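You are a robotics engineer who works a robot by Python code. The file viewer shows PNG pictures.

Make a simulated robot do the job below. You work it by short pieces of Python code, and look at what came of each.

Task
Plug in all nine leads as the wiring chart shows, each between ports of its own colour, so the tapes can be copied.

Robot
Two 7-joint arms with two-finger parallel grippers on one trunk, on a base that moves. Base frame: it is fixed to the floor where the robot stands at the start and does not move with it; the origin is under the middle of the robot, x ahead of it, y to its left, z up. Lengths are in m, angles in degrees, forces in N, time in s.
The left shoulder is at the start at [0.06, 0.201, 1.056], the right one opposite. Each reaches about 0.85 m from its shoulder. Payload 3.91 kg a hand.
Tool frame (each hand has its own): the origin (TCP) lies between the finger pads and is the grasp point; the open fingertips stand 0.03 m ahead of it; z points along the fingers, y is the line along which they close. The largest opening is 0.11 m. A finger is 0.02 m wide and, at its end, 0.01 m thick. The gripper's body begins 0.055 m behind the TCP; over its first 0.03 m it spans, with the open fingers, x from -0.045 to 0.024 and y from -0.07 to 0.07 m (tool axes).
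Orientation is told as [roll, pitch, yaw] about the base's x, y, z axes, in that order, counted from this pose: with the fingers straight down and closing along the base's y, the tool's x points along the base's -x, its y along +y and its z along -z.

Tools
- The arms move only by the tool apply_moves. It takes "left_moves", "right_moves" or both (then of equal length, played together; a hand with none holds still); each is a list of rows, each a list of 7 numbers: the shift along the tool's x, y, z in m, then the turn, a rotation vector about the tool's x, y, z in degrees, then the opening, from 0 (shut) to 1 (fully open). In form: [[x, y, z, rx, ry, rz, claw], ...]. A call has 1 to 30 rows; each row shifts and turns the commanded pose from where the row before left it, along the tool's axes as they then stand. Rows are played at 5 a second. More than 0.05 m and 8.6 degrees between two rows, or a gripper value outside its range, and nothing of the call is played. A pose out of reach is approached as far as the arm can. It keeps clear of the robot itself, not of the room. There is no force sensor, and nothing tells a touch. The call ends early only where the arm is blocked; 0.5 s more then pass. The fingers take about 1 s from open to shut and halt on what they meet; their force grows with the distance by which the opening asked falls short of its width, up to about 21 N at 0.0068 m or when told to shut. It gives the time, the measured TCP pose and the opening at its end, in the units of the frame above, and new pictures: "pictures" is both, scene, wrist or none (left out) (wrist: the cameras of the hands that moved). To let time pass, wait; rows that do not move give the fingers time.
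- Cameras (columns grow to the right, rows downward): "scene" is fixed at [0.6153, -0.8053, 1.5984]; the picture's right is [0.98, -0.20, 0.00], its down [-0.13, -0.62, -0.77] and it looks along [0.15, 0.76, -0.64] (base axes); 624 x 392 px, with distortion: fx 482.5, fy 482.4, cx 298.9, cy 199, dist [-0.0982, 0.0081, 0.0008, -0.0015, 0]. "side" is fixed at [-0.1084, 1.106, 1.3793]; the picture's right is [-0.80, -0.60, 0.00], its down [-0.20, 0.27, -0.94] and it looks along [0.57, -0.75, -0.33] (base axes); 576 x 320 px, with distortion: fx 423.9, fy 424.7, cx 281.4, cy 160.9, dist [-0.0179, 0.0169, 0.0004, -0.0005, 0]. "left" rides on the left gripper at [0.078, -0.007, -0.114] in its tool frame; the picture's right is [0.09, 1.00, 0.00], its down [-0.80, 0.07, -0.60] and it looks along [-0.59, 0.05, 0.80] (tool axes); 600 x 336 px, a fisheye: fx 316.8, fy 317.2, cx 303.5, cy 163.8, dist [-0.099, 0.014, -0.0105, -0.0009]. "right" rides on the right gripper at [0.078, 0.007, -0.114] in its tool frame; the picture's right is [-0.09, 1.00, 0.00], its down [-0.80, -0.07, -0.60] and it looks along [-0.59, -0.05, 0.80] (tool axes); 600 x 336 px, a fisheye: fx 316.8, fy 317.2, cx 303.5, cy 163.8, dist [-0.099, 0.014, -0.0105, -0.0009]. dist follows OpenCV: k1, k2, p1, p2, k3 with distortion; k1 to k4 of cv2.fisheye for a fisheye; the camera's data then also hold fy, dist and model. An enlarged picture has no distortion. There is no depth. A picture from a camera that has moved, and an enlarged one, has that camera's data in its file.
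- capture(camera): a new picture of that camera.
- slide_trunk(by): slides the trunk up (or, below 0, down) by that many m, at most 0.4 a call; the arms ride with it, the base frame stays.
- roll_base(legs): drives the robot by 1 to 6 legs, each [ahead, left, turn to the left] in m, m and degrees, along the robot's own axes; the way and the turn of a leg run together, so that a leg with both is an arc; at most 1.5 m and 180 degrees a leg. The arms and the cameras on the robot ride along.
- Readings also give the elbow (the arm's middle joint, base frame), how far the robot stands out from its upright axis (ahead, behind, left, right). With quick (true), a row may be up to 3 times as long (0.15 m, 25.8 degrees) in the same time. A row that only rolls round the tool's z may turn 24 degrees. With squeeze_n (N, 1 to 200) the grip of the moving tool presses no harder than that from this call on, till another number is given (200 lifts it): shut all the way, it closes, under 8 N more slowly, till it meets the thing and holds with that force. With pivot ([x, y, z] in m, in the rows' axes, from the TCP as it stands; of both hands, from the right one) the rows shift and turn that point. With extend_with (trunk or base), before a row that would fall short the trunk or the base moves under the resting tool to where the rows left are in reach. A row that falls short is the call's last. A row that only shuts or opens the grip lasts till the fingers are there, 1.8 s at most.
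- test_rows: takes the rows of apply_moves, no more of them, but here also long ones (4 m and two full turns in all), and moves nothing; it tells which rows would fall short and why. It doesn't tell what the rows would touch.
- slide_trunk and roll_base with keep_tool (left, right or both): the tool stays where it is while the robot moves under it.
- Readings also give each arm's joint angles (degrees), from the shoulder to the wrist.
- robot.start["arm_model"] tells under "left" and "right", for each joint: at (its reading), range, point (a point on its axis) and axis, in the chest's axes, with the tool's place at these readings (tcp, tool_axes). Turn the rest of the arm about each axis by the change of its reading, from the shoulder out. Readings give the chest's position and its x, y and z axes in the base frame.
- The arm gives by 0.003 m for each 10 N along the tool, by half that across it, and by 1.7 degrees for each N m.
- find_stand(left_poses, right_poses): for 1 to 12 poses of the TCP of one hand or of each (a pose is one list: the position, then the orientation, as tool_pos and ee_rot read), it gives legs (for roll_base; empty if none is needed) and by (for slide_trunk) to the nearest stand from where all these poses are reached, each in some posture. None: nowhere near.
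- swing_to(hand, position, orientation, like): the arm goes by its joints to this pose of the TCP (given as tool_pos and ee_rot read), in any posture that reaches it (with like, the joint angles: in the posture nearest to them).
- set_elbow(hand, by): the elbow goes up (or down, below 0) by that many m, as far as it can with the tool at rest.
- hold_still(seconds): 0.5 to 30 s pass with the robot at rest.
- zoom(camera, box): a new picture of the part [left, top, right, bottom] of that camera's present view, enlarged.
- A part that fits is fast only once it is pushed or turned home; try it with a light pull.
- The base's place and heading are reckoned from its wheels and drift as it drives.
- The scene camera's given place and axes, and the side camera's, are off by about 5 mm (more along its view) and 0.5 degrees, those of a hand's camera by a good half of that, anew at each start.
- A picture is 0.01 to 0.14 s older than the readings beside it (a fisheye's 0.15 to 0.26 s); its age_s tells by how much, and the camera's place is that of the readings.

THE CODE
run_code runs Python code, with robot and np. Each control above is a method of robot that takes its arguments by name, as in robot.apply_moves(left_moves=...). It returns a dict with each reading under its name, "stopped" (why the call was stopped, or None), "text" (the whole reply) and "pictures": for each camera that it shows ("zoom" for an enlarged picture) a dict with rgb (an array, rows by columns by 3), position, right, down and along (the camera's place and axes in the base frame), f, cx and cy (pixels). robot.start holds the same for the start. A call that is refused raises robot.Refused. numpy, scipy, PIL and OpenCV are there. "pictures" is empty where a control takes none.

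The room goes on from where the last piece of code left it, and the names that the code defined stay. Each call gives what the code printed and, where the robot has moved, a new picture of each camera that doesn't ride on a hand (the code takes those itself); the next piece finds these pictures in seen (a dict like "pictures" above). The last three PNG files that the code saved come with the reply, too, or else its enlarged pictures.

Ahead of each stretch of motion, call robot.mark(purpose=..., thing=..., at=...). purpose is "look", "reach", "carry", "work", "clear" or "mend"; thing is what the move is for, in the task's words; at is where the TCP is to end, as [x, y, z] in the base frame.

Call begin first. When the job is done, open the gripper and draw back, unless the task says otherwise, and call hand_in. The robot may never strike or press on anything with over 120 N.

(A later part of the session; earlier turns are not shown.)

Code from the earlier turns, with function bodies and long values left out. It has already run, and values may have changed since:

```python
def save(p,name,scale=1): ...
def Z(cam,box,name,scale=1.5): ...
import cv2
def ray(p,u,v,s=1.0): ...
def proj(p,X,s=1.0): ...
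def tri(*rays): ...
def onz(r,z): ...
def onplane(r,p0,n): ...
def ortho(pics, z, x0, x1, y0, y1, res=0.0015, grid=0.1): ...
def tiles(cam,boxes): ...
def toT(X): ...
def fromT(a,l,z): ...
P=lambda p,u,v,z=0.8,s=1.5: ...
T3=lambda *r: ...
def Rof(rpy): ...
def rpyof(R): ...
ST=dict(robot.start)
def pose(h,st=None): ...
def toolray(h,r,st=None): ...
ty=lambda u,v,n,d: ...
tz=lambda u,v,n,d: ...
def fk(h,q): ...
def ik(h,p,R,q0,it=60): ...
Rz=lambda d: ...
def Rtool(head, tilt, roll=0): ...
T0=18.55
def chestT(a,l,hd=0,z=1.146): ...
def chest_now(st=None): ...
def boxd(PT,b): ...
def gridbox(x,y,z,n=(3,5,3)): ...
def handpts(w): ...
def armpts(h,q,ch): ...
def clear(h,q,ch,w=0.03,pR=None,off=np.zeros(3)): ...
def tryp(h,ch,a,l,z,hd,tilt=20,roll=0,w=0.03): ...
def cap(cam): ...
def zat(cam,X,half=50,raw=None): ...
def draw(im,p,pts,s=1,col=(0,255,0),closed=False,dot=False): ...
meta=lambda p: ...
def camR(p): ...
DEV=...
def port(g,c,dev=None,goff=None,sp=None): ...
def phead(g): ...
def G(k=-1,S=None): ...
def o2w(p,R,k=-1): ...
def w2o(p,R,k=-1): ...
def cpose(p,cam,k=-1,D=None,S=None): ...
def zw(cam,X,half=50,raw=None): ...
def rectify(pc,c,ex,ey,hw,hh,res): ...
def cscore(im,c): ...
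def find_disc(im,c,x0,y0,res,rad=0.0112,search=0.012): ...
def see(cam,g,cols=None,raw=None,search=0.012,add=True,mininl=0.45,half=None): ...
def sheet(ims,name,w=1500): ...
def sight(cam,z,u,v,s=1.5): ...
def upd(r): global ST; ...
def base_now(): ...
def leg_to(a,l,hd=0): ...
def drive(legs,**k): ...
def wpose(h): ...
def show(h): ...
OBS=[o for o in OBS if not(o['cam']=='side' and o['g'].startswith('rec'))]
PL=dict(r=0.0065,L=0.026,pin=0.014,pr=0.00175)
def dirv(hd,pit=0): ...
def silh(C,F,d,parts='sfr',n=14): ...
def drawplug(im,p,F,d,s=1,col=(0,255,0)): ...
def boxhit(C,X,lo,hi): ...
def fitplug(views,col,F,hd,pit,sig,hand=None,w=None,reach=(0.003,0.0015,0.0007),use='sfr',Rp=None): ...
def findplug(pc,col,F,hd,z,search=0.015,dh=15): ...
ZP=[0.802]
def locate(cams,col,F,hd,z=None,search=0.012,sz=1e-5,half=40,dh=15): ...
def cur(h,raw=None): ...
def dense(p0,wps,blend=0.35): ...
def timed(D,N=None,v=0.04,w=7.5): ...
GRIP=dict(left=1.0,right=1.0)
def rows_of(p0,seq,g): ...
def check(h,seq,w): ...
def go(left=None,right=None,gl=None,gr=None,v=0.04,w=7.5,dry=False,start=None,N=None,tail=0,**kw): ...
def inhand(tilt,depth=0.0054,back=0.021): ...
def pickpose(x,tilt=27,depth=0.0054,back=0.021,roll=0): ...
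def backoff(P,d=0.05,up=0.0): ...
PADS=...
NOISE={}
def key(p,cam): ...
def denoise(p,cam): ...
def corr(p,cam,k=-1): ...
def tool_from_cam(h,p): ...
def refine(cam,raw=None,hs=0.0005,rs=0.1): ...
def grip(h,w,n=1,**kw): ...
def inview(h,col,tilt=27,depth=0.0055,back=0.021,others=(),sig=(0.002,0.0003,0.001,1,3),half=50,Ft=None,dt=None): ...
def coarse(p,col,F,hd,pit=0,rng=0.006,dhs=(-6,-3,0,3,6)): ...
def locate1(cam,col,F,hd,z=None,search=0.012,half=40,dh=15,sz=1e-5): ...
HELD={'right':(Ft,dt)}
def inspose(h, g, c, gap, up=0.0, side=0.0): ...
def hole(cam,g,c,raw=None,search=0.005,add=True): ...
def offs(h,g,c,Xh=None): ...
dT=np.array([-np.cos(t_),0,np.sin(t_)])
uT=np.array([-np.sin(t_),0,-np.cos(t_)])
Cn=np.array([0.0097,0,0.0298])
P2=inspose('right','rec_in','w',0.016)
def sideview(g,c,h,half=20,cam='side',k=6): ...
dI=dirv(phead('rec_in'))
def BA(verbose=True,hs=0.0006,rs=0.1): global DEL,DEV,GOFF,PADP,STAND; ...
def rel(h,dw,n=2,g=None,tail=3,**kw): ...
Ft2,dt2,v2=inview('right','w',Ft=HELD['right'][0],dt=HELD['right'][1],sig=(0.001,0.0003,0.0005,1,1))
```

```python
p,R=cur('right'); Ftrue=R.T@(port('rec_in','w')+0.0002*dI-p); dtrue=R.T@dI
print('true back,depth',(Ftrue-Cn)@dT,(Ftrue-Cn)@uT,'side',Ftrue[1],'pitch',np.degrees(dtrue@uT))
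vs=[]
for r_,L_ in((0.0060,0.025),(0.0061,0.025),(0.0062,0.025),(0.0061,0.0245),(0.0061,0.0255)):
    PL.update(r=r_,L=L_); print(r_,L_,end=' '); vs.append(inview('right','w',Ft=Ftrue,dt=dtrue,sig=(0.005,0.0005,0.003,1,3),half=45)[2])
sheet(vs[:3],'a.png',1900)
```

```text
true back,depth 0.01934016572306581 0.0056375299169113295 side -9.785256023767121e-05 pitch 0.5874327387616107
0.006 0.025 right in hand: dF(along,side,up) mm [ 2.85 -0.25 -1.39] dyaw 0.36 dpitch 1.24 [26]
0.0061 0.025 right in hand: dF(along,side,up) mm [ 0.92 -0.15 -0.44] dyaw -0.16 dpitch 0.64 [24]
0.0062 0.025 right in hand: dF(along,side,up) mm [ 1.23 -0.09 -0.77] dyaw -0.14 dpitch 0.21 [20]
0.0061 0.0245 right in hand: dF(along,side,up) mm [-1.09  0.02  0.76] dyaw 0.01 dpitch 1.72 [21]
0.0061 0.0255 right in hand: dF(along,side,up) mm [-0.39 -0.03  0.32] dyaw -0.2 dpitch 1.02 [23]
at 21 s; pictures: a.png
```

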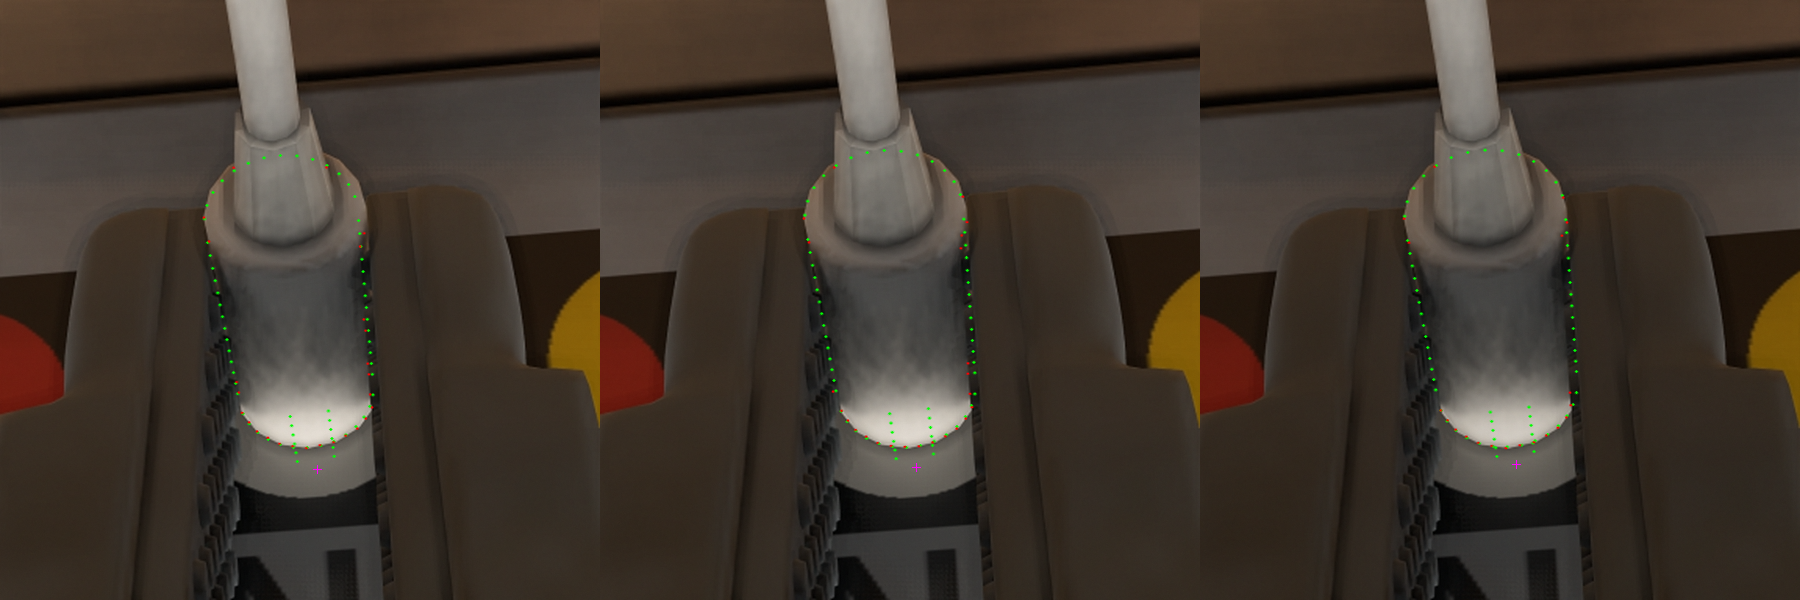

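```python
PL.update(r=0.00612,L=0.0256); ZP[0]=np.mean([DEV[k][2] for k in('deck','mix','rec')])-0.0290; print(ZP)
_go=go
def go(*a,tail=3,**k): return _go(*a,tail=tail,**k)
p,R=cur('right'); Pw=(p-0.07*R[:,2]-0.015*dI,R)
robot.mark(purpose='clear',thing='white plug in recorder IN',at=Pw[0].round(3).tolist())
r=grip('right',0.022)
r=go(right=[(p-0.025*R[:,2],R),Pw],gr=0.03,v=0.03)
ims=[see('right','rec_out'),see('right','mix_out'),see('right','rec_in','yr'),see('right','mon_in'),see('left','mix_in'),see('left','deck_in'),see('left','mix_out'),see('left','deck_out','y')]
_=BA(); ZP[0]=np.mean([DEV[k][2] for k in('deck','mix','rec')])-0.0290
xs,vs,_=locate1('scene','w',fromT(0.504,-0.2915,0.805),T0+88,half=40)
xl,vl,_=locate1('left','w',xs[:3],xs[3],half=22)
Rr=cap('right'); sheet([cv2.resize(Rr['rgb'],None,fx=1.6,fy=1.6),vs,vl,zw('side',port('rec_in','w'),25)['rgb']],'a.png',1700)
```

```text
[np.float64(0.8063553403582329)]
right width 0.022
right rows 5 ik 0.0 q [-16, 21, -33, 123, -18, 8, 4] arm 0.035 mon hand 0.013 mon
right err mm [1.3 2.3 0.4] deg [-0.13  0.18  0.02]
right T [ 0.4645 -0.6727  0.9241] rpy [ -0.1 -26.2  15. ] w 0.0296 q [-16.1, 21.1, -33.1, 122.8, -17.5, 8.6, 4.3] chest z 1.0557 t 23.2
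right rec_out [('y', -0.22, 1.75, 11.06, 1.0), ('w', -0.37, 1.75, 11.05, 1.0), ('r', -0.5, 1.75, 11.04, 1.0)]
right mix_out [('y', 1.11, 1.6, 11.05, 1.0), ('w', 0.91, 1.6, 11.05, 1.0), ('r', 0.94, 1.56, 11.06, 0.98)]
right rec_in [('y', 0.36, 1.79, 11.01, 0.84), ('r', 0.05, 1.78, 11.01, 0.81)]
right mon_in [('y', 10.34, -2.94, 9.81, 0.2), ('w', -0.49, -13.13, 10.3, 0.1)]
left mix_in [('y', -2.23, -0.02, 11.09, 1.0), ('w', -2.32, -0.09, 11.01, 1.0), ('r', -2.61, -0.13, 11.03, 0.99)]
left deck_in [('y', -0.78, 0.55, 11.1, 1.0), ('w', -0.76, 0.5, 11.1, 1.0), ('r', -0.76, 0.46, 11.07, 1.0)]
left mix_out [('y', -3.45, -0.31, 11.1, 0.94), ('w', -3.8, -0.38, 11.08, 0.99), ('r', -3.78, -0.56, 11.01, 0.63)]
left deck_out [('y', -1.23, 0.13, 11.07, 1.0)]
cost 28.1 n 145 rms mm {'left': 0.05, 'right': 0.04, 'scene': 0.08, 'side': 0.48} noise [0.61 1.04 0.42] [0.06 0.04 0.05] pad [ 9.5517  0.8133 -0.2165]
left [0.99 1.08 2.08] [ 0.14 -0.04  0.12]
right [-1.5  -1.5  -5.84] [-0.02  0.25  0.1 ]
scene [-1.44 -0.13 -1.23] [ 0.08 -0.09  0.43]
side [ 0.12 -1.77  1.65] [0.   0.06 0.24]
deck [ 0.5274 -0.0711  0.8353] -0.11
spk [ 0.5275 -0.049   0.9305] 0.0
mix [ 0.5481 -0.2741  0.8357] 4.49
rec [ 0.532  -0.6791  0.8356] -3.54
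mon [ 0.5277 -0.7601  0.9292] -3.2
{'deck_in': -0.1804, 'mix_ph': 0.1034, 'mix_out': 0.2065, 'rec_out': 0.1354} stand [ 0.0009 -0.0036 -0.0001]
scene w front T [ 0.5024 -0.3008  0.8065] head 85.0 [51]
left w front T [ 0.5022 -0.2994  0.8065] head 85.3 [27]
at 23 s; pictures: scene, side, a.png
```

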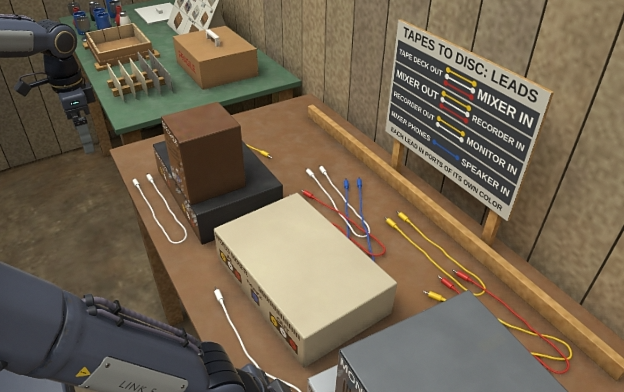

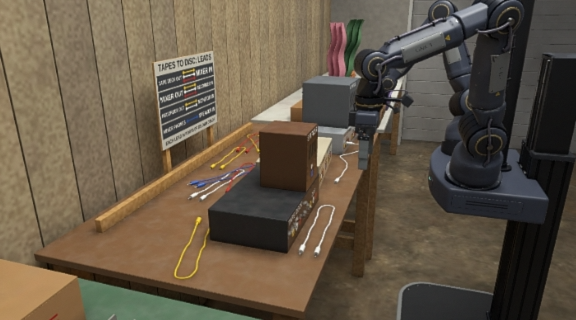

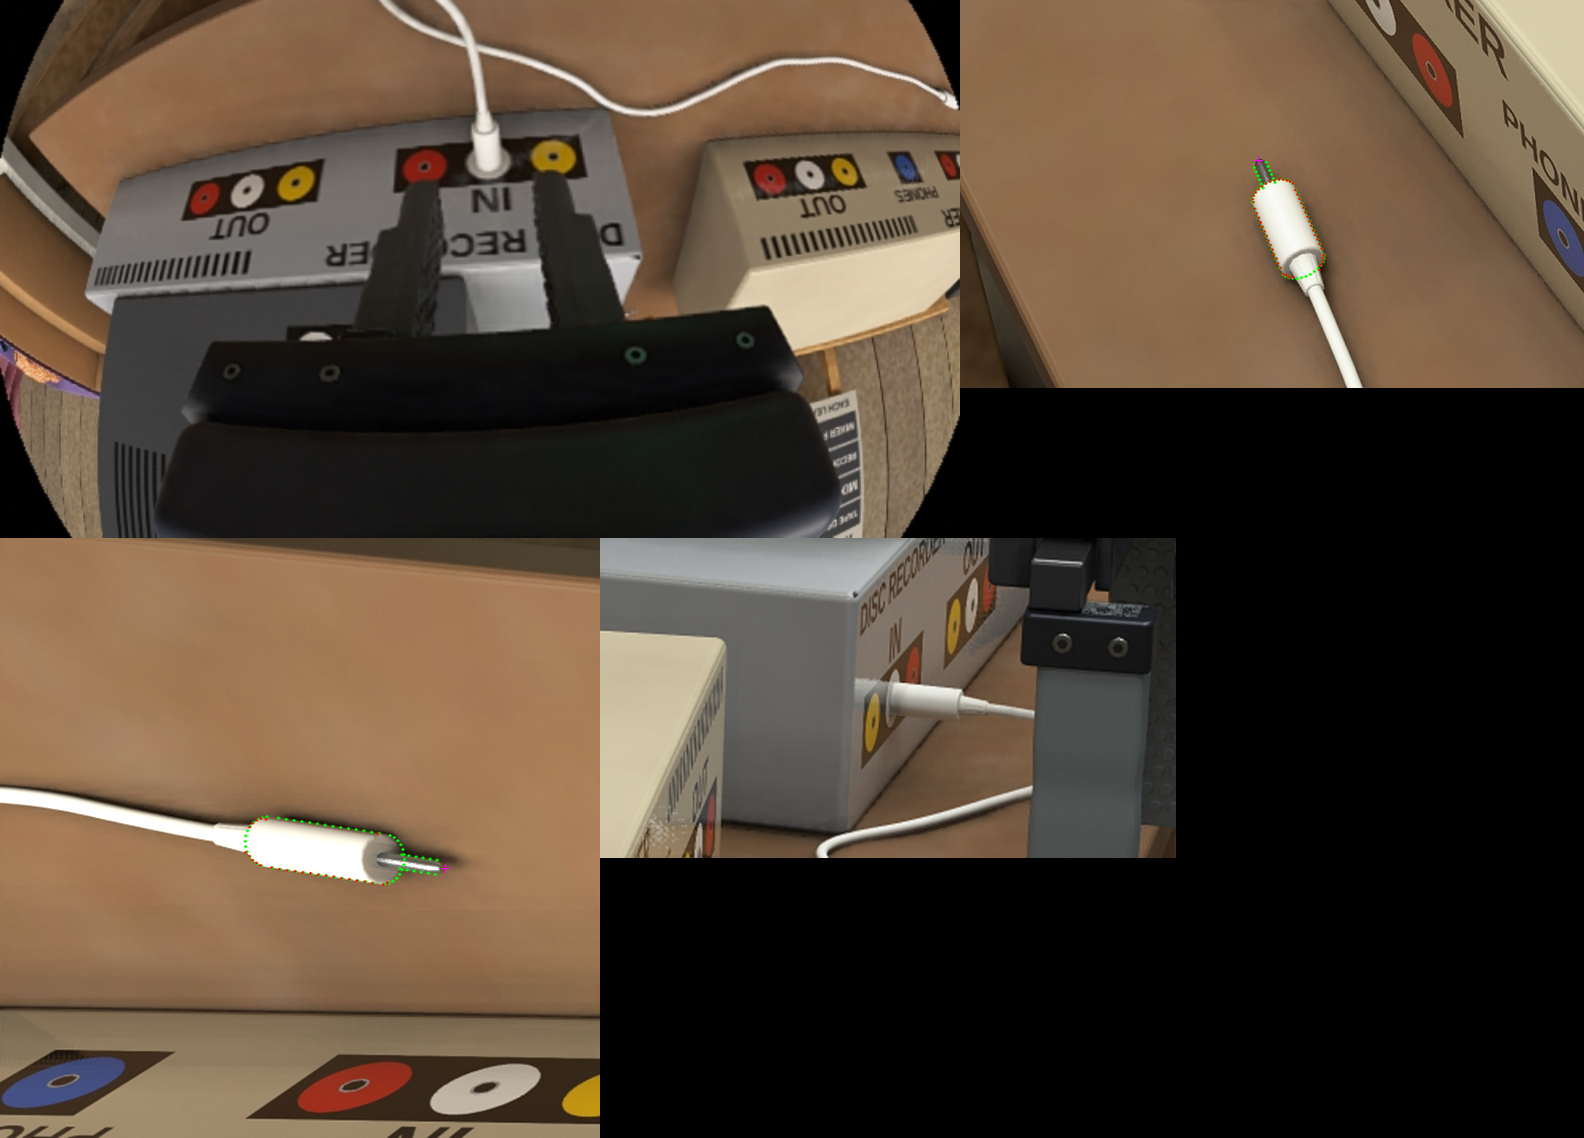

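```python
def bodypts(h,q,ch,w,pR=None):
    P,r=armpts(h,q,ch); t,Rt,_,_=fk(h,q); p,R=pR if pR is not None else (ch[1]@t+ch[0],ch[1]@Rt)
    H=handpts(w)[::3]@R.T+p; return np.vstack([P[2:],H,p+0.03*R[:,2]]),np.r_[r[2:],np.full(len(H)+1,0.005)]
def armgap(seqs):
    ch=o2w(*chest_now()); q={h:np.array(ST[h+'_joint angles']) for h in('left','right')}; m=9
    for i in range(len(next(iter(seqs.values())))):
        B={}
        for h in q:
            if h in seqs: p,R,_=seqs[h][i]; q[h],_=ik(h,ch[1].T@(p-ch[0]),ch[1].T@R,q[h])
            B[h]=bodypts(h,q[h],ch,0.05)
        m=min(m,(np.linalg.norm(B['left'][0][:,None]-B['right'][0][None],axis=2)-B['left'][1][:,None]-B['right'][1][None]).min())
    print('arm gap',round(m,3)); return m
def shifted(x,s):
    # move the grasp line s m to the plug's left
    y=np.array(x,float); y[:3]+=s*dirv(x[3]+90); return y
BACK=0.0218; DEPTH=0.0054
Pf=pickpose(shifted(xs,0.015),27,DEPTH,BACK)
print(clear('left',ST['left_joint angles'],o2w(*chest_now()),0.054,Pf)[1])
wp=[(fromT(0.40,-0.2,0.98),Rtool(T0+55,18)),backoff(Pf,0.04)]
s=go(left=wp,gl=0.054,dry=True); armgap(s)
robot.mark(purpose='reach',thing='white lead, second plug',at=Pf[0].round(3).tolist())
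r=go(left=wp,gl=0.054)
ims=[see('left','mix_ph'),see('left','mix_in')]; refine('left')
x1,v1,s1=locate1('left','w',xs[:3],xs[3],half=50)
Lr=cap('left'); sheet([cv2.resize(Lr['rgb'],None,fx=1.6,fy=1.6),v1]+ims,'a.png',1700)
```

```text
(np.float64(0.012), 'mix')
left rows 15 ik 0.0001 q [-34, 61, -4, 85, -41, 66, 143] arm 0.062 mix hand 0.023 mix
every row is in reach
arm gap 0.12
left rows 15 ik 0.0001 q [-34, 61, -4, 85, -41, 66, 143] arm 0.062 mix hand 0.023 mix
left err mm [ 0.8 -1.5 -0.7] deg [ 0.12 -0.06  0.15]
left T [ 0.4838 -0.3459  0.867 ] rpy [ -0.1 -27.1 103.8] w 0.0538 q [-34.7, 60.9, -5.2, 85.5, -40.2, 65.4, 142.9] chest z 1.0558 t 27.6
left mix_ph [('b', -2.36, 0.19, 11.23, 1.0)]
left mix_in [('y', 12.0, -0.65, 12.09, 0.22), ('w', 2.31, -6.56, 10.93, 0.14), ('r', -3.11, 0.16, 11.25, 0.56)]
refine left [ 0.98 -1.11 -0.69] [-0.11 -0.04 -0.1 ] res 0.01
left w front T [ 0.5023 -0.3011  0.8065] head 85.1 [44]
at 28 s; pictures: scene, side, a.png
```

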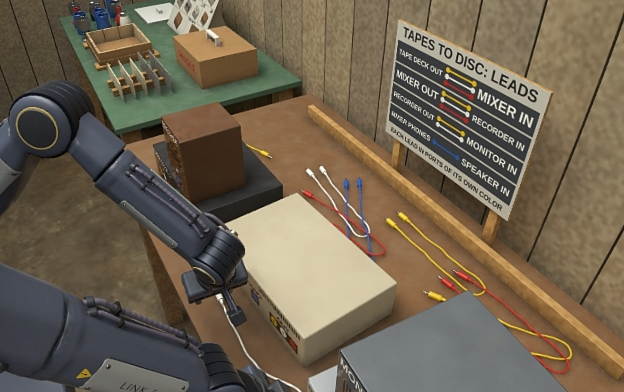

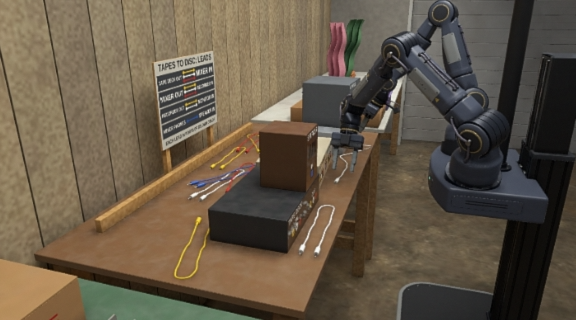

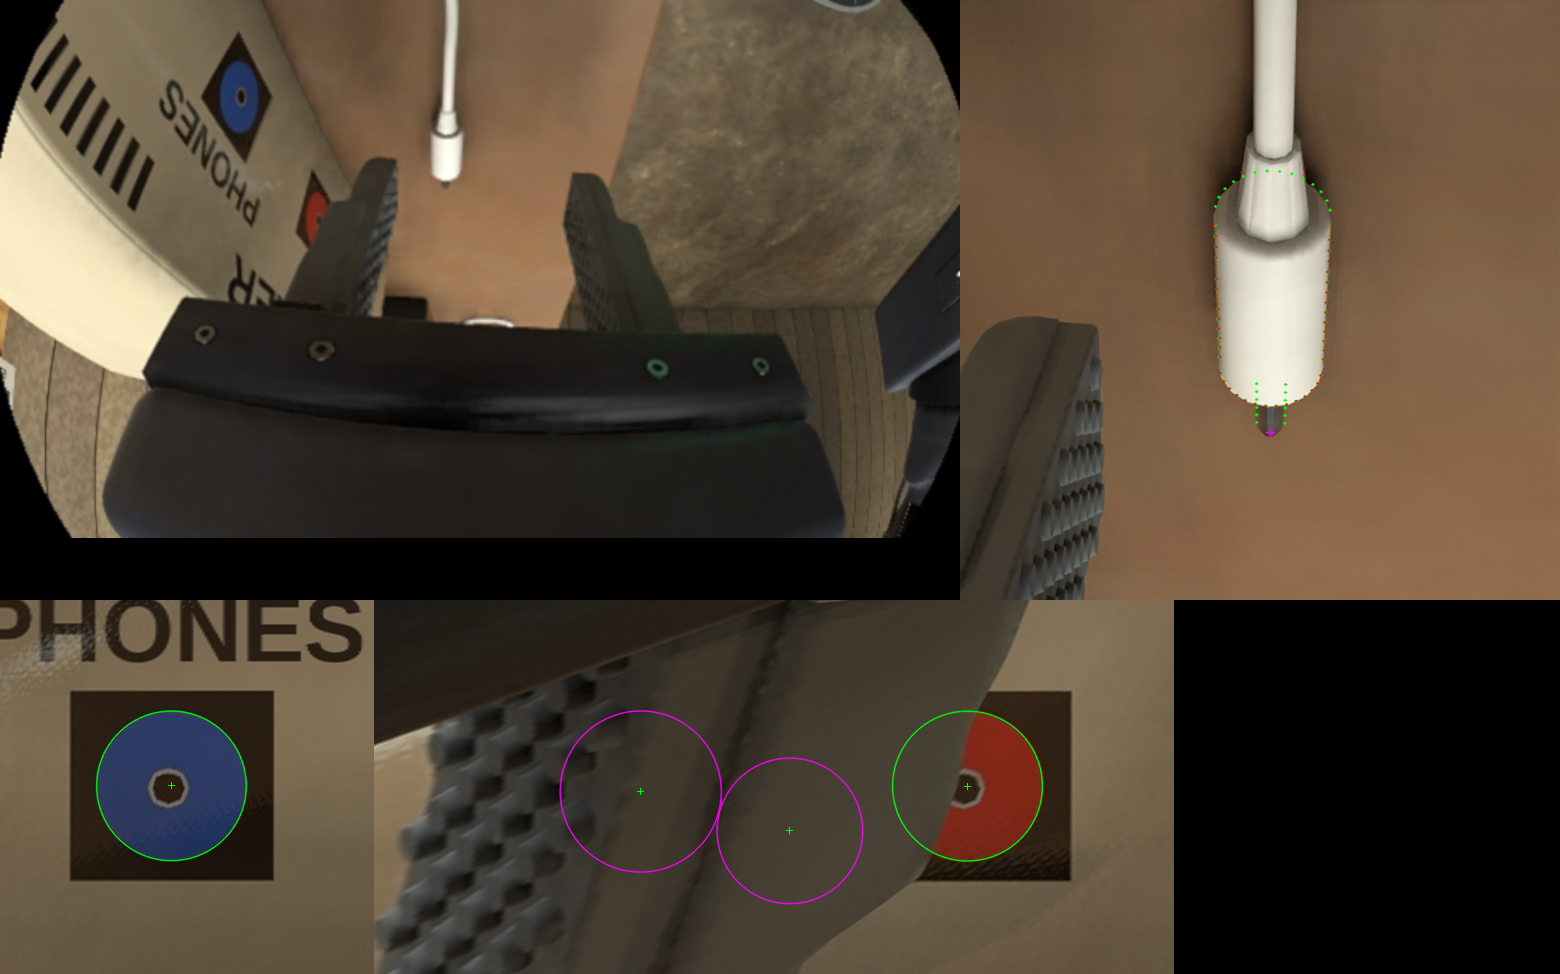

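```python
m=s1['m']; PADS+=[('left',-1,0.054,1,np.array([(138-m['cx'])/m['f'],(323-m['cy'])/m['f']]))]
Pf=pickpose(shifted(x1,0.015),27,DEPTH,BACK)
r=go(left=[Pf],v=0.015,tail=0)
def close(h):
    r=upd(robot.apply_moves(**{h+'_moves':[[0.]*7,[0.]*7]})); GRIP[h]=0.; print(h,'width',ST[h+'_grip_width'])
close('left')
ims=[see('left','mix_ph')]; refine('left')
p,R=cur('left'); print('corner height',(p+R@Cn)[2]-(ZP[0]-0.00615))
Ft,dt,v2=inview('left','w',depth=DEPTH,back=BACK,sig=(0.003,0.0003,0.0003,1,0.5)); HELD['left']=(Ft,dt)
sheet([v2,zw('scene',p+R@Ft,50)['rgb'],zw('side',p+R@Ft,25)['rgb']],'a.png',1900)
```

```text
left rows 5 ik 0.0 q [-32, 64, -7, 87, -42, 60, 144] arm 0.039 mix hand 0.013 mix
left err mm [-2.5  2.7  1.3] deg [0.06 0.2  0.16]
left T [ 0.4836 -0.3231  0.8334] rpy [  0.2 -27.1 103.7] w 0.0538 q [-31.8, 63.1, -5.9, 87.8, -43.1, 60.6, 144.5] chest z 1.0558 t 29.0
left width 0.0113
left mix_ph [('b', -1.01, 0.39, 11.22, 1.0)]
refine left [ 0.45 -0.61 -0.47] [-0.05 -0.   -0.05] res 0.0
corner height 0.002027529689447749
left in hand: dF(along,side,up) mm [-2.52  0.28  0.04] dyaw 0.51 dpitch 0.17 [15]
at 30 s; pictures: scene, side, a.png
```

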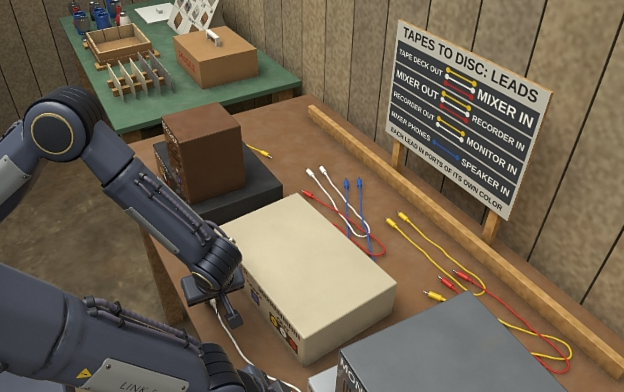

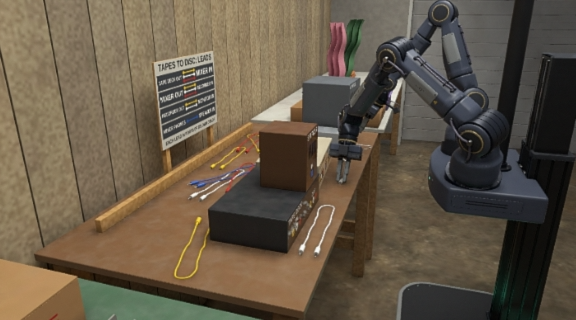

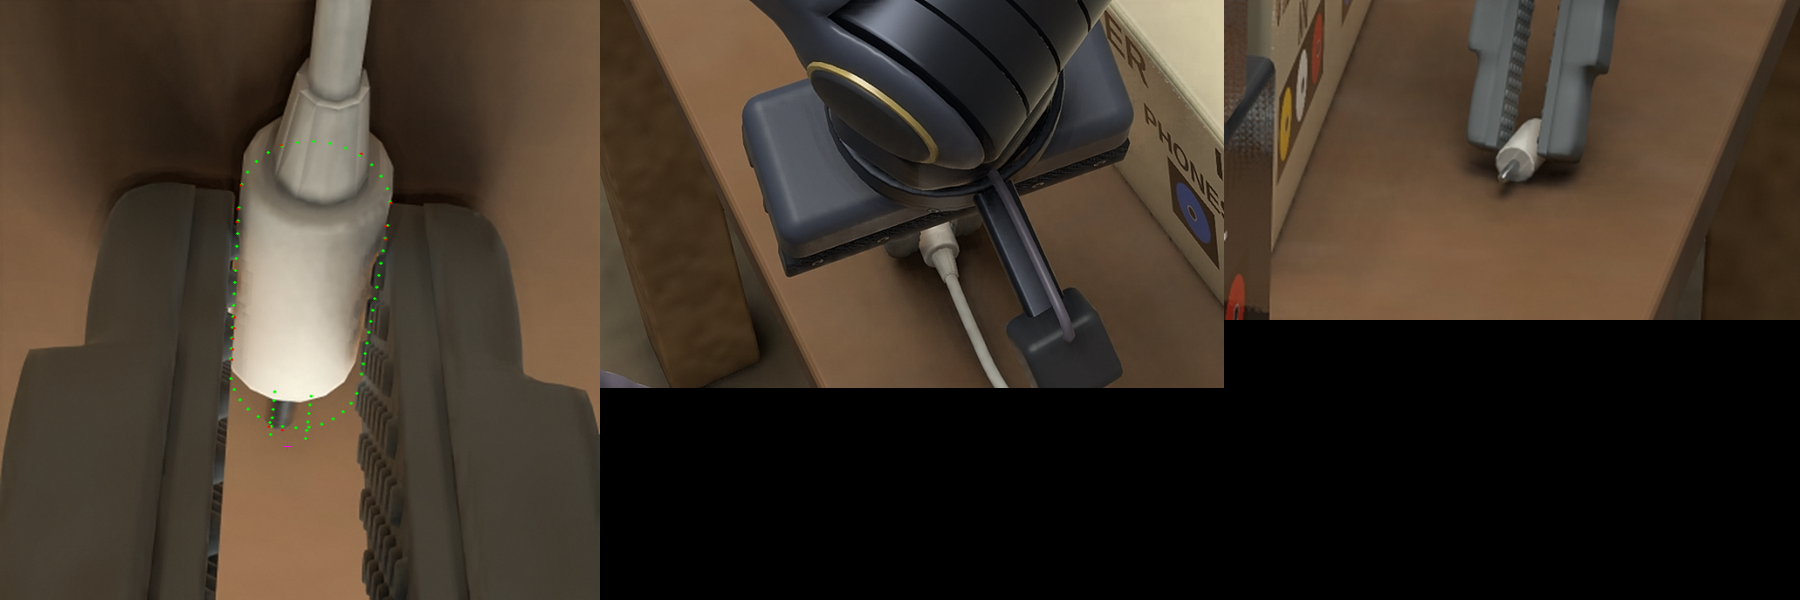

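```python
k0=key(cap('left'),'left'); OBS[:]=[o for o in OBS if o['pic']!=k0]; NOISE.pop(k0,None)
r=upd(robot.hold_still(seconds=0.5)); show('left')
ims=[see('left','mix_ph'),see('left','mix_in','r')]; refine('left')
p,R=cur('left'); print('vs target (T frame) mm',toT(p-Pf[0])*1e3,'corner height',(p+R@Cn)[2]-(ZP[0]-0.00615))
x2,v2,_=locate1('left','w',p+R@inhand(27,DEPTH,BACK)[0],x1[3],half=50,search=0.008,dh=3)
Fq=R.T@(x2[:3]-p); print('back,depth',(Fq-Cn)@dT,(Fq-Cn)@uT,Fq[1])
xs2,vs2,_=locate1('side','w',x2[:3],x2[3],half=25,search=0.004,dh=3)
xr=corr(zw('right',x2[:3],30),'right'); im=xr['rgb'].copy(); drawplug(im,xr,x2[:3],dirv(x2[3]))
sheet([v2,im]+ims,'a.png',1900)
```

```text
left T [ 0.4836 -0.3235  0.8333] rpy [  0.3 -27.3 103.6] w 0.0113 q [-31.8, 63.3, -5.9, 87.6, -43.0, 60.8, 144.4] chest z 1.0558 t 30.8
left mix_ph [('b', -1.02, 0.37, 11.2, 1.0)]
left mix_in [('r', -1.65, 0.29, 11.15, 1.0)]
refine left [ 0.53 -0.34 -0.65] [-0.04  0.01 -0.1 ] res 0.02
vs target (T frame) mm [-0.9215  2.229   1.1191] corner height 0.0018866700596826824
left w front T [ 0.4863 -0.3025  0.8065] head 83.9 [26]
back,depth 0.016816473908366148 0.004206282894323818 -0.00038179028226132105
side w front T [ 0.4865 -0.3017  0.8065] head 83.1 [38]
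at 31 s; pictures: scene, side, a.png
```

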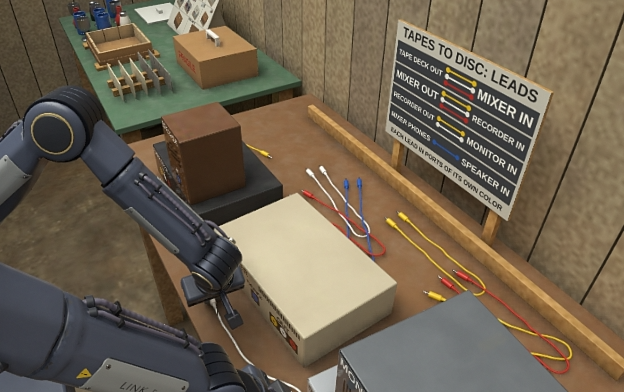

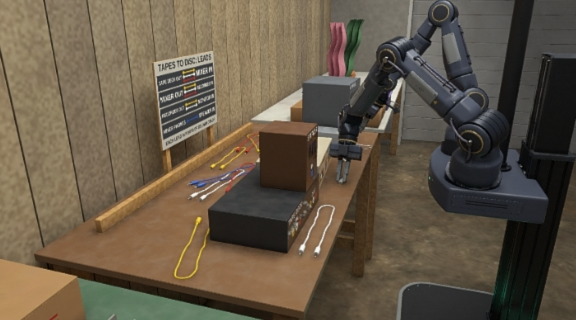

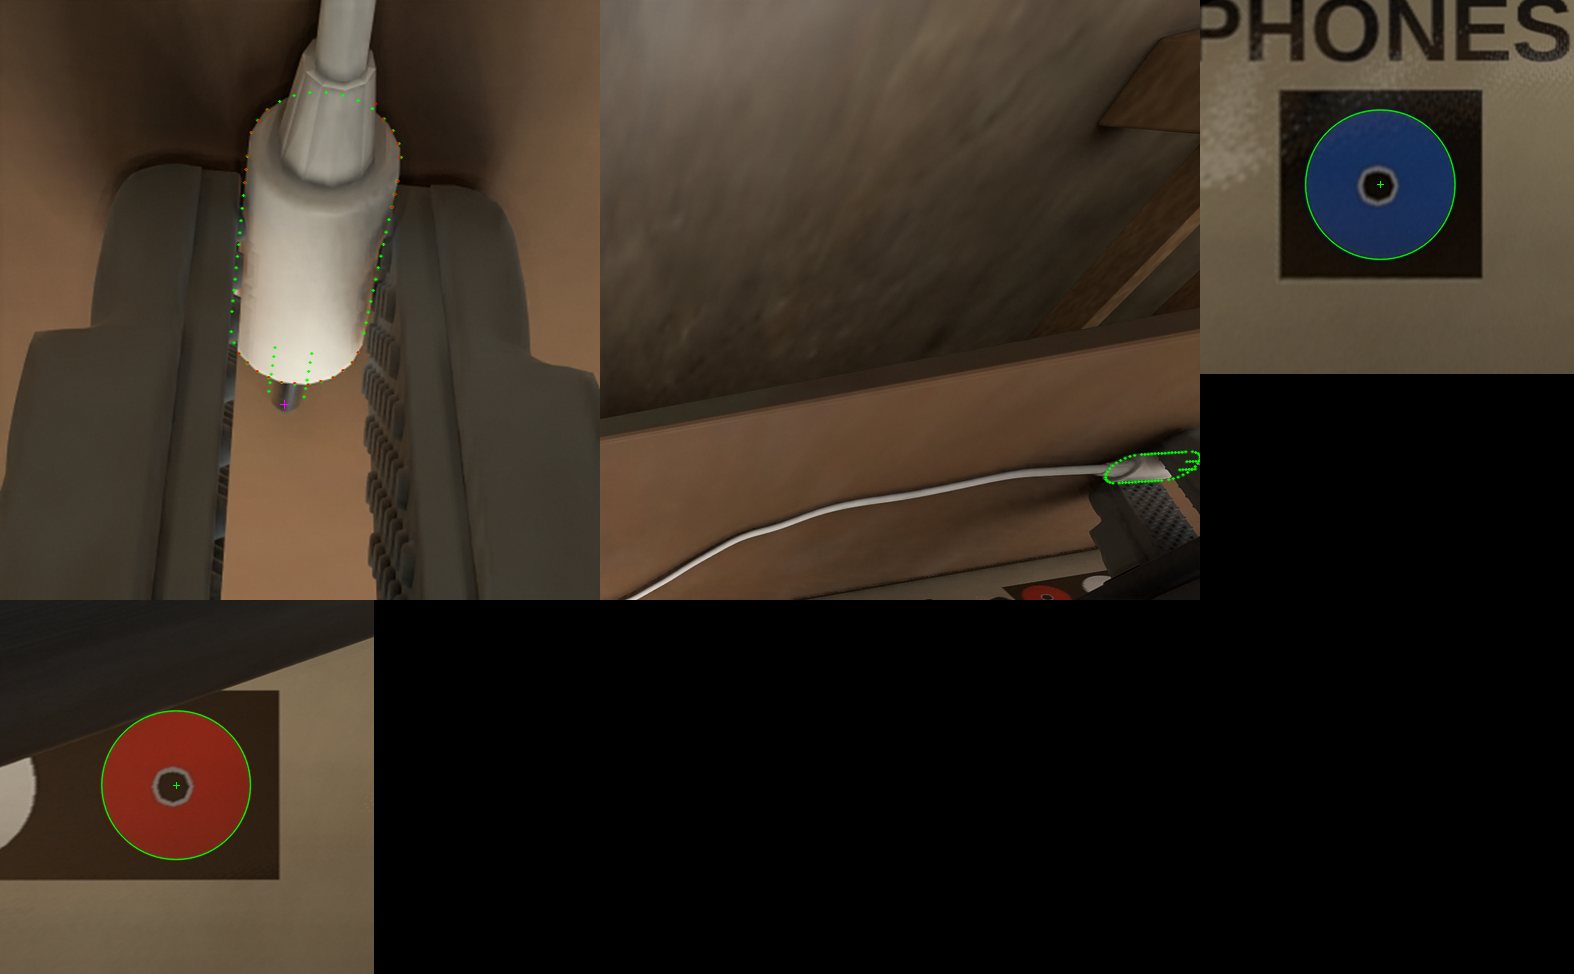

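```python
DEPTH=0.006; BACK=0.0222
def grasp_err(h,col,x,search=0.006,tilt=27,z=None):
    p,R=cur(h); x2,v,_=locate1(h,col,x[:3],x[3],z=z,half=55,search=search,dh=6)
    t_=np.radians(tilt); dT=np.array([-np.cos(t_),0,np.sin(t_)]); uT=np.array([-np.sin(t_),0,-np.cos(t_)])
    Fq=R.T@(x2[:3]-p); o=np.array([(Fq-Cn)@dT,Fq[1],(Fq-Cn)@uT]); print(h,'back,side,depth mm',(o*1e3).round(2)); return x2,o,v
robot.mark(purpose='mend',thing='white lead, second plug: grip further back',at=(p-0.005*dirv(x2[3])).round(3).tolist())
b=(-0.0056*dT-0.0012*uT).tolist(); g=0.02/0.11
r=upd(robot.apply_moves(left_moves=[[0]*6+[g],b+[0,0,0,g]]+[[0]*6+[g]]*3)); GRIP['left']=g; show('left')
ims=[see('left','mix_ph'),see('left','mix_in','r')]; refine('left')
x3,o,v=grasp_err('left','w',x2)
sheet([v]+ims,'a.png',1900)
```

```text
left T [ 0.4832 -0.3296  0.8323] rpy [  0.4 -27.3 103.6] w 0.0203 q [-32.2, 64.0, -5.7, 86.6, -42.6, 61.4, 144.4] chest z 1.0558 t 32.2
left mix_ph [('b', -2.24, 0.64, 11.25, 1.0)]
left mix_in [('r', -3.22, 0.31, 11.23, 0.78)]
refine left [ 0.92 -1.27 -1.01] [-0.    0.03 -0.2 ] res 0.06
left w front T [ 0.4858 -0.304   0.8065] head 85.5 [44]
left back,side,depth mm [20.92  0.67  4.95]
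at 32 s; pictures: scene, side, a.png
```

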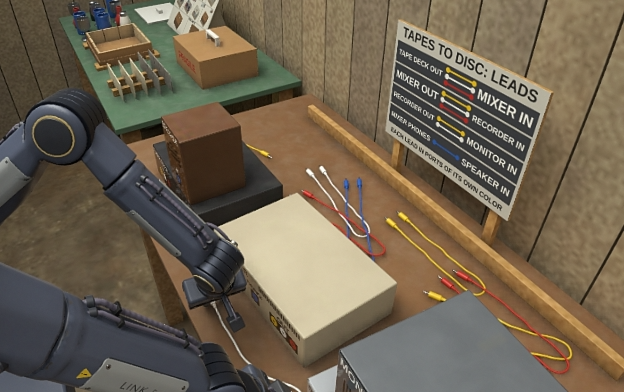

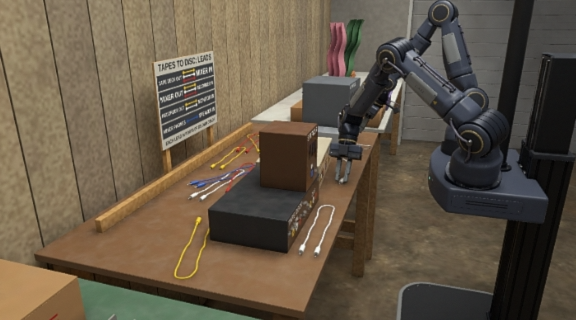

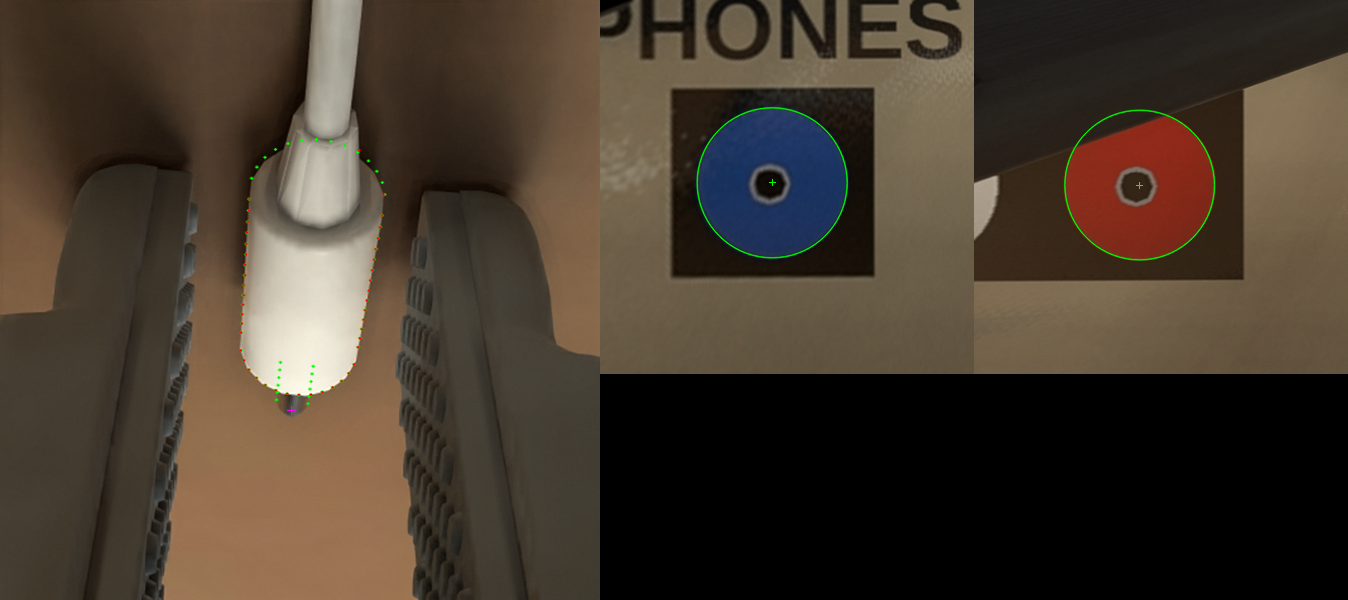

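```python
def close(h):
    r=upd(robot.apply_moves(**{h+'_moves':[[0.]*7]*3})); GRIP[h]=0.; print(h,'width',ST[h+'_grip_width'])
close('left')
Ft,dt,v2=inview('left','w',depth=0.0051,back=0.0209,sig=(0.002,0.0003,0.0003,1,0.7)); HELD['left']=(Ft,dt)
P1=inspose('left','mix_out','w',0.024); p,R=cur('left')
wp=[(p+[0,0,0.03],R),(fromT(0.465,-0.42,0.885),Rtool(T0+40,27)),(P1[0]-0.02*dirv(phead('mix_out'))+[0,0,0.008],Rtool(T0+8,27)),P1]
s=go(left=wp,v=0.035,dry=True); armgap(s)
save(v2,'a.png')
```

```text
left width 0.0113
left in hand: dF(along,side,up) mm [ 0.58 -0.12 -0.07] dyaw 0.27 dpitch -0.21 [23]
left rows 14 ik 0.0 q [-35, 63, 6, 88, -69, 42, 95] arm 0.047 mix hand 0.016 mix
every row is in reach
arm gap 0.07
at 34 s; pictures: scene, side, a.png
```

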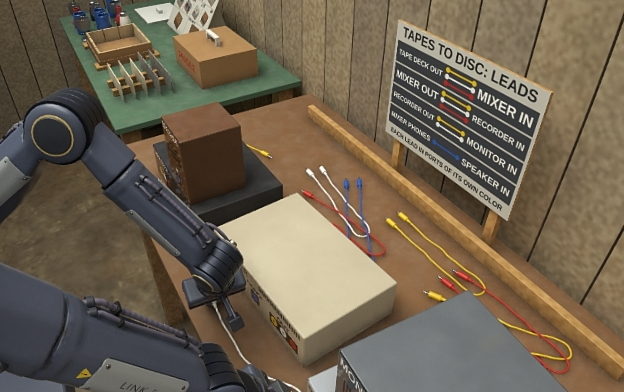

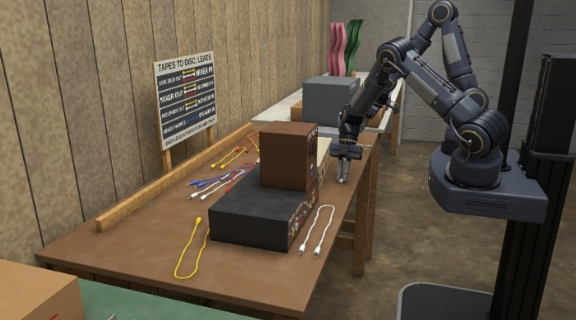

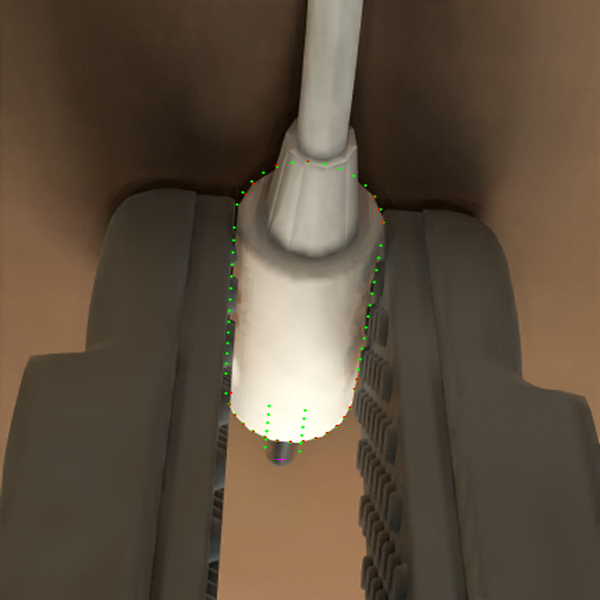

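```python
robot.mark(purpose='carry',thing='white lead to mixer OUT',at=P1[0].round(3).tolist())
r=go(left=wp,v=0.035)
Xh,q,hv=hole('left','mix_out','w'); ims=[hv,see('left','mix_ph'),see('left','mix_in'),see('left','mix_out','yr'),see('left','rec_in','y')]
_=BA()
Ft,dt,v2=inview('left','w',Ft=HELD['left'][0],dt=HELD['left'][1],sig=(0.001,0.0003,0.0003,1,0.5)); HELD['left']=(Ft,dt)
F,dd=offs('left','mix_out','w')
Lr=cap('left'); sheet([cv2.resize(Lr['rgb'],None,fx=1.5,fy=1.5),v2,hv,sideview('mix_out','w','left',k=4),sideview('mix_out','w','left',50,'scene',k=4)],'a.png',1700)
```

```text
left rows 14 ik 0.0 q [-35, 63, 6, 88, -69, 42, 95] arm 0.047 mix hand 0.016 mix
left err mm [ 0.4 -1.4 -2.3] deg [-0.04  0.11  0.02]
left T [ 0.5139 -0.4851  0.8592] rpy [  0.  -27.1  22.8] w 0.0113 q [-36.3, 62.9, 5.5, 88.4, -68.2, 41.2, 95.4] chest z 1.0565 t 37.1
left mix_out w hole off right,up mm -0.22 1.16 r 2.27 q 1.0
left mix_ph [('b', 0.24, 1.01, 11.05, 1.0)]
left mix_in [('y', 0.32, 0.86, 11.17, 1.0), ('w', 0.48, 0.88, 11.08, 1.0), ('r', 0.44, 0.91, 11.1, 1.0)]
left mix_out [('r', -0.38, 1.14, 11.03, 0.52)]
left rec_in [('y', -1.43, 1.26, 10.99, 1.0)]
cost 37.1 n 158 rms mm {'left': 0.05, 'right': 0.04, 'scene': 0.09, 'side': 0.52} noise [0.53 1.01 0.42] [0.06 0.04 0.05] pad [ 9.5986  0.9835 -0.2798]
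left [1.05 1.02 1.34] [ 0.08 -0.08  0.14]
right [-1.54 -1.39 -6.53] [-0.03  0.27  0.1 ]
scene [-1.58 -0.33 -1.18] [ 0.1  -0.11  0.43]
side [ 0.34 -2.09  2.19] [0.02 0.07 0.24]
deck [ 0.5271 -0.0711  0.8361] -0.12
spk [ 0.5271 -0.049   0.9313] 0.0
mix [ 0.5477 -0.2739  0.8365] 4.5
rec [ 0.5318 -0.6789  0.8363] -3.54
mon [ 0.5278 -0.7603  0.9292] -3.2
{'deck_in': -0.1803, 'mix_ph': 0.1034, 'mix_out': 0.2064, 'rec_out': 0.1354} stand [ 0.001  -0.0036 -0.0001]
left in hand: dF(along,side,up) mm [ 0.12  0.04 -0.03] dyaw 0.17 dpitch -0.07 [22]
left tip to port: along -9.1 left -1.42 up -0.7 | yaw 0.22 pitch -0.2
at 37 s; pictures: scene, side, a.png
```

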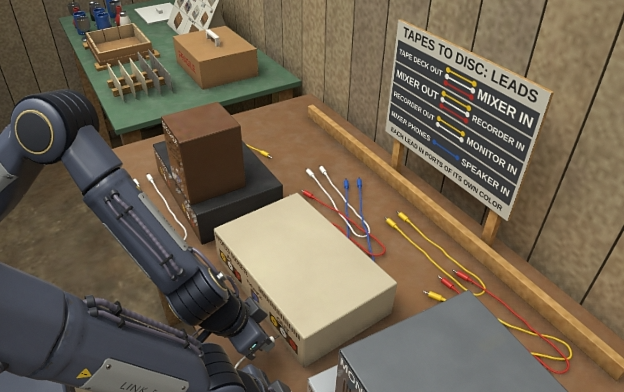

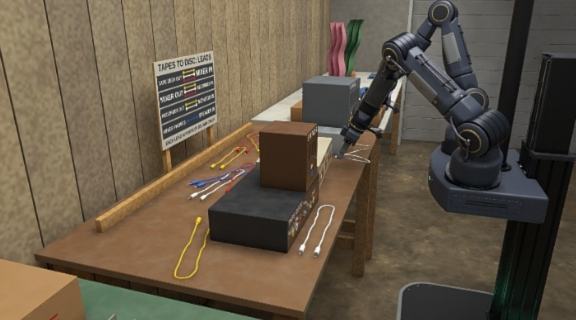

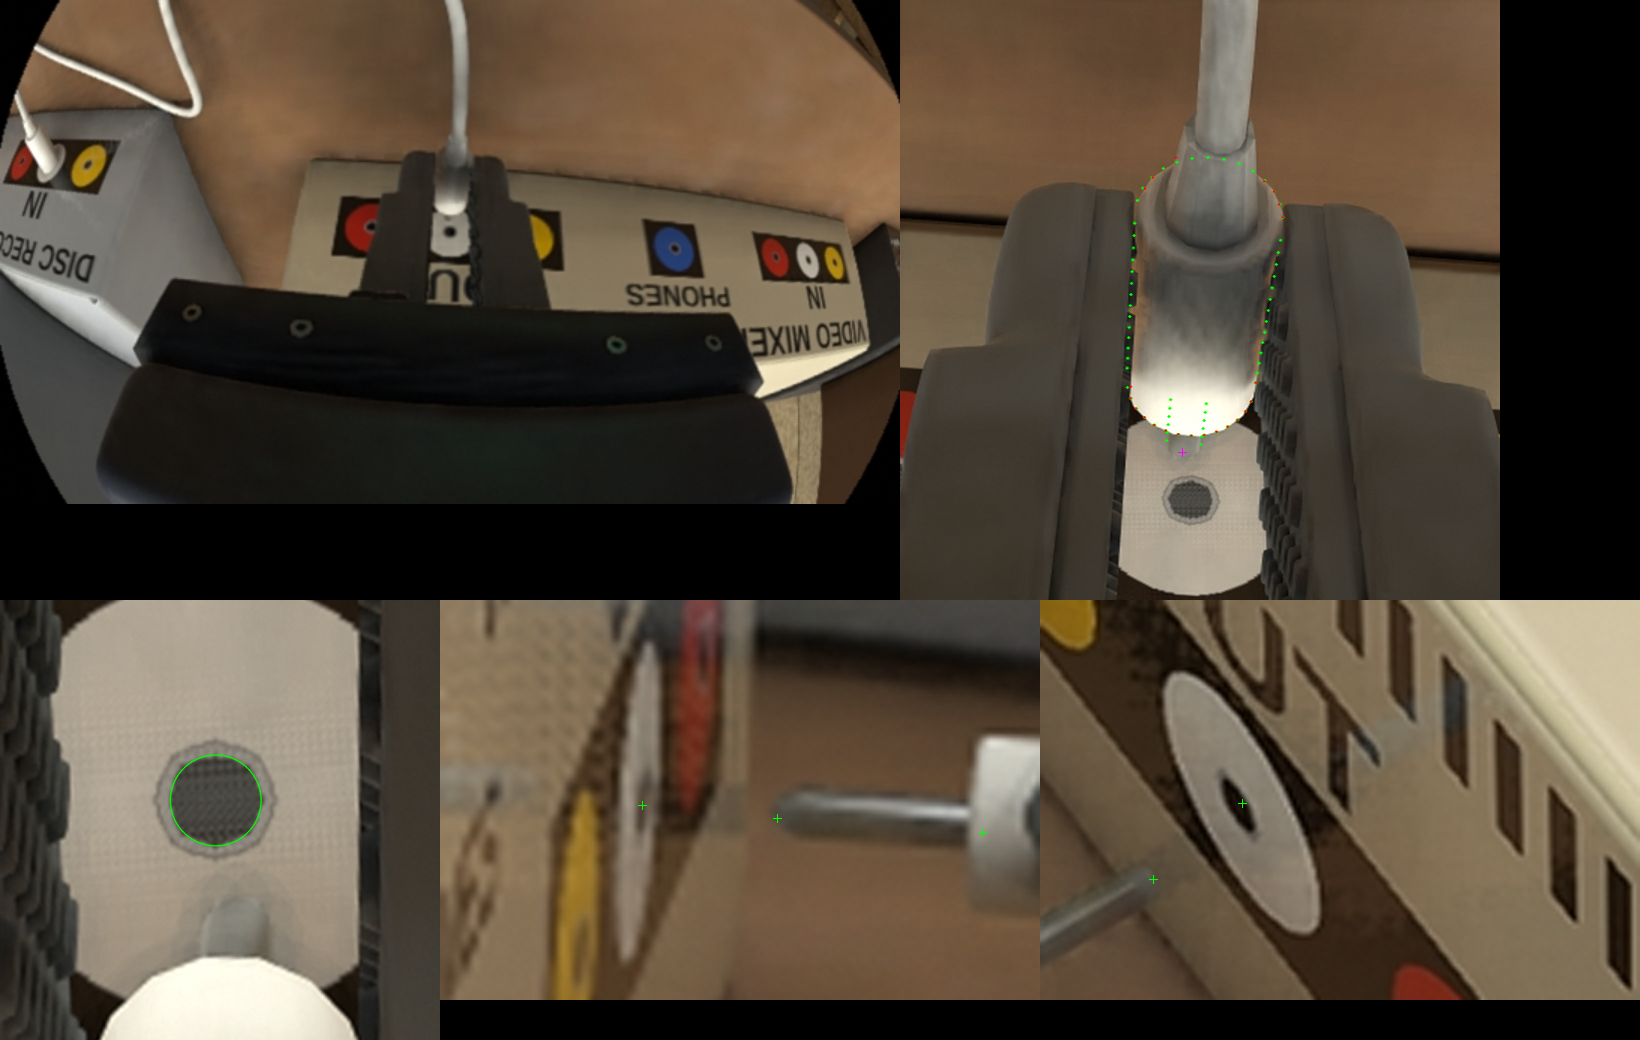

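```python
def lookports(h,lst):
    raw=cap(h); return [see(h,g,c,raw=raw,search=0.006,mininl=0.6) for g,c in lst]
def approach(h,g,c,lst,gap=0.016,up=0.0):
    P2=inspose(h,g,c,gap,up); r=go(**{h:[P2]},N=2)
    Xh,q,hv=hole(h,g,c); lookports(h,lst); refine(h,hs=0.0008); offs(h,g,c); return hv
def seated(h,g,c,lst,col):
    lookports(h,lst); refine(h,hs=0.001); Ft,dt,v=inview(h,col,Ft=HELD[h][0],dt=HELD[h][1],sig=(0.001,0.0003,0.0002,1,0.5))
    p,R=cur(h); d=dirv(phead(g)); e=p+R@Ft-port(g,c); print(h,'FACE to port mm: along',round(e@d*1e3,2),'left',round(e@dirv(phead(g)+90)*1e3,2),'up',round(e[2]*1e3,2),'pitch',round(np.degrees((R@dt)[2]),2)); return e@d,v
def push(h,g,c,over=0.0035,up=0.0):
    p,R=cur(h); Ft,dt=HELD[h]; d=dirv(phead(g)); F=p+R@Ft; e=port(g,c)+[0,0,up]-(F+0.014*(R@dt)); al=e@d; lat=e-al*d
    tot=al+0.014+0.0003+over; first=max(al-0.0005,0.0005); rest=tot-first
    st=[lat+first*d]+[rest*k*d for k in (0.28,0.3,0.24,0.18)]
    robot.mark(purpose='work',thing='press the plug home in '+g,at=(p+lat+(tot-over)*d).round(3).tolist())
    return upd(robot.apply_moves(**{h+'_moves':[[*map(float,R.T@s),0,0,0,0.] for s in st]+[[0.]*7]*3}))
def pull(h,g,c,over=0.0035,by=0.001):
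    p,R=cur(h); robot.mark(purpose='work',thing='light pull on the plug in '+g,at=p.round(3).tolist()); return rel(h,-(over+by)*dirv(phead(g)),2)
HELD['left']=(HELD['left'][0]+0.0003*uT-0.0005*dT,HELD['left'][1])
LST=[('mix_ph',None),('mix_in',None),('rec_in','y')]
hv=approach('left','mix_out','w',LST)
sheet([hv,sideview('mix_out','w','left',k=4),sideview('mix_out','w','left',50,'scene',k=4)],'a.png',1700)
```

```text
left rows 2 ik 0.0001 q [-35, 63, 6, 87, -68, 41, 94] arm 0.073 mix hand 0.031 mix
left err mm [0.5 0.8 0.4] deg [-0.08 -0.27 -0.21]
left T [ 0.5227 -0.4822  0.8624] rpy [ -0.2 -27.5  22.5] w 0.0113 q [-35.5, 63.0, 5.3, 87.7, -68.5, 40.6, 94.2] chest z 1.0565 t 38.3
left mix_out w hole off right,up mm 0.16 0.84 r 2.29 q 0.9
left mix_ph [('b', -0.07, 0.74, 11.11, 1.0)]
left mix_in [('y', -0.5, 0.48, 11.2, 1.0), ('w', -0.26, 0.51, 11.12, 1.0), ('r', -0.2, 0.56, 11.14, 1.0)]
left rec_in [('y', 0.42, 0.95, 11.09, 1.0)]
refine left [ 0.28  0.27 -0.82] [ 0.03  0.07 -0.02] res 0.07
left tip to port: along -0.89 left 0.22 up 0.19 | yaw -0.19 pitch 0.3
at 38 s; pictures: scene, side, a.png
```

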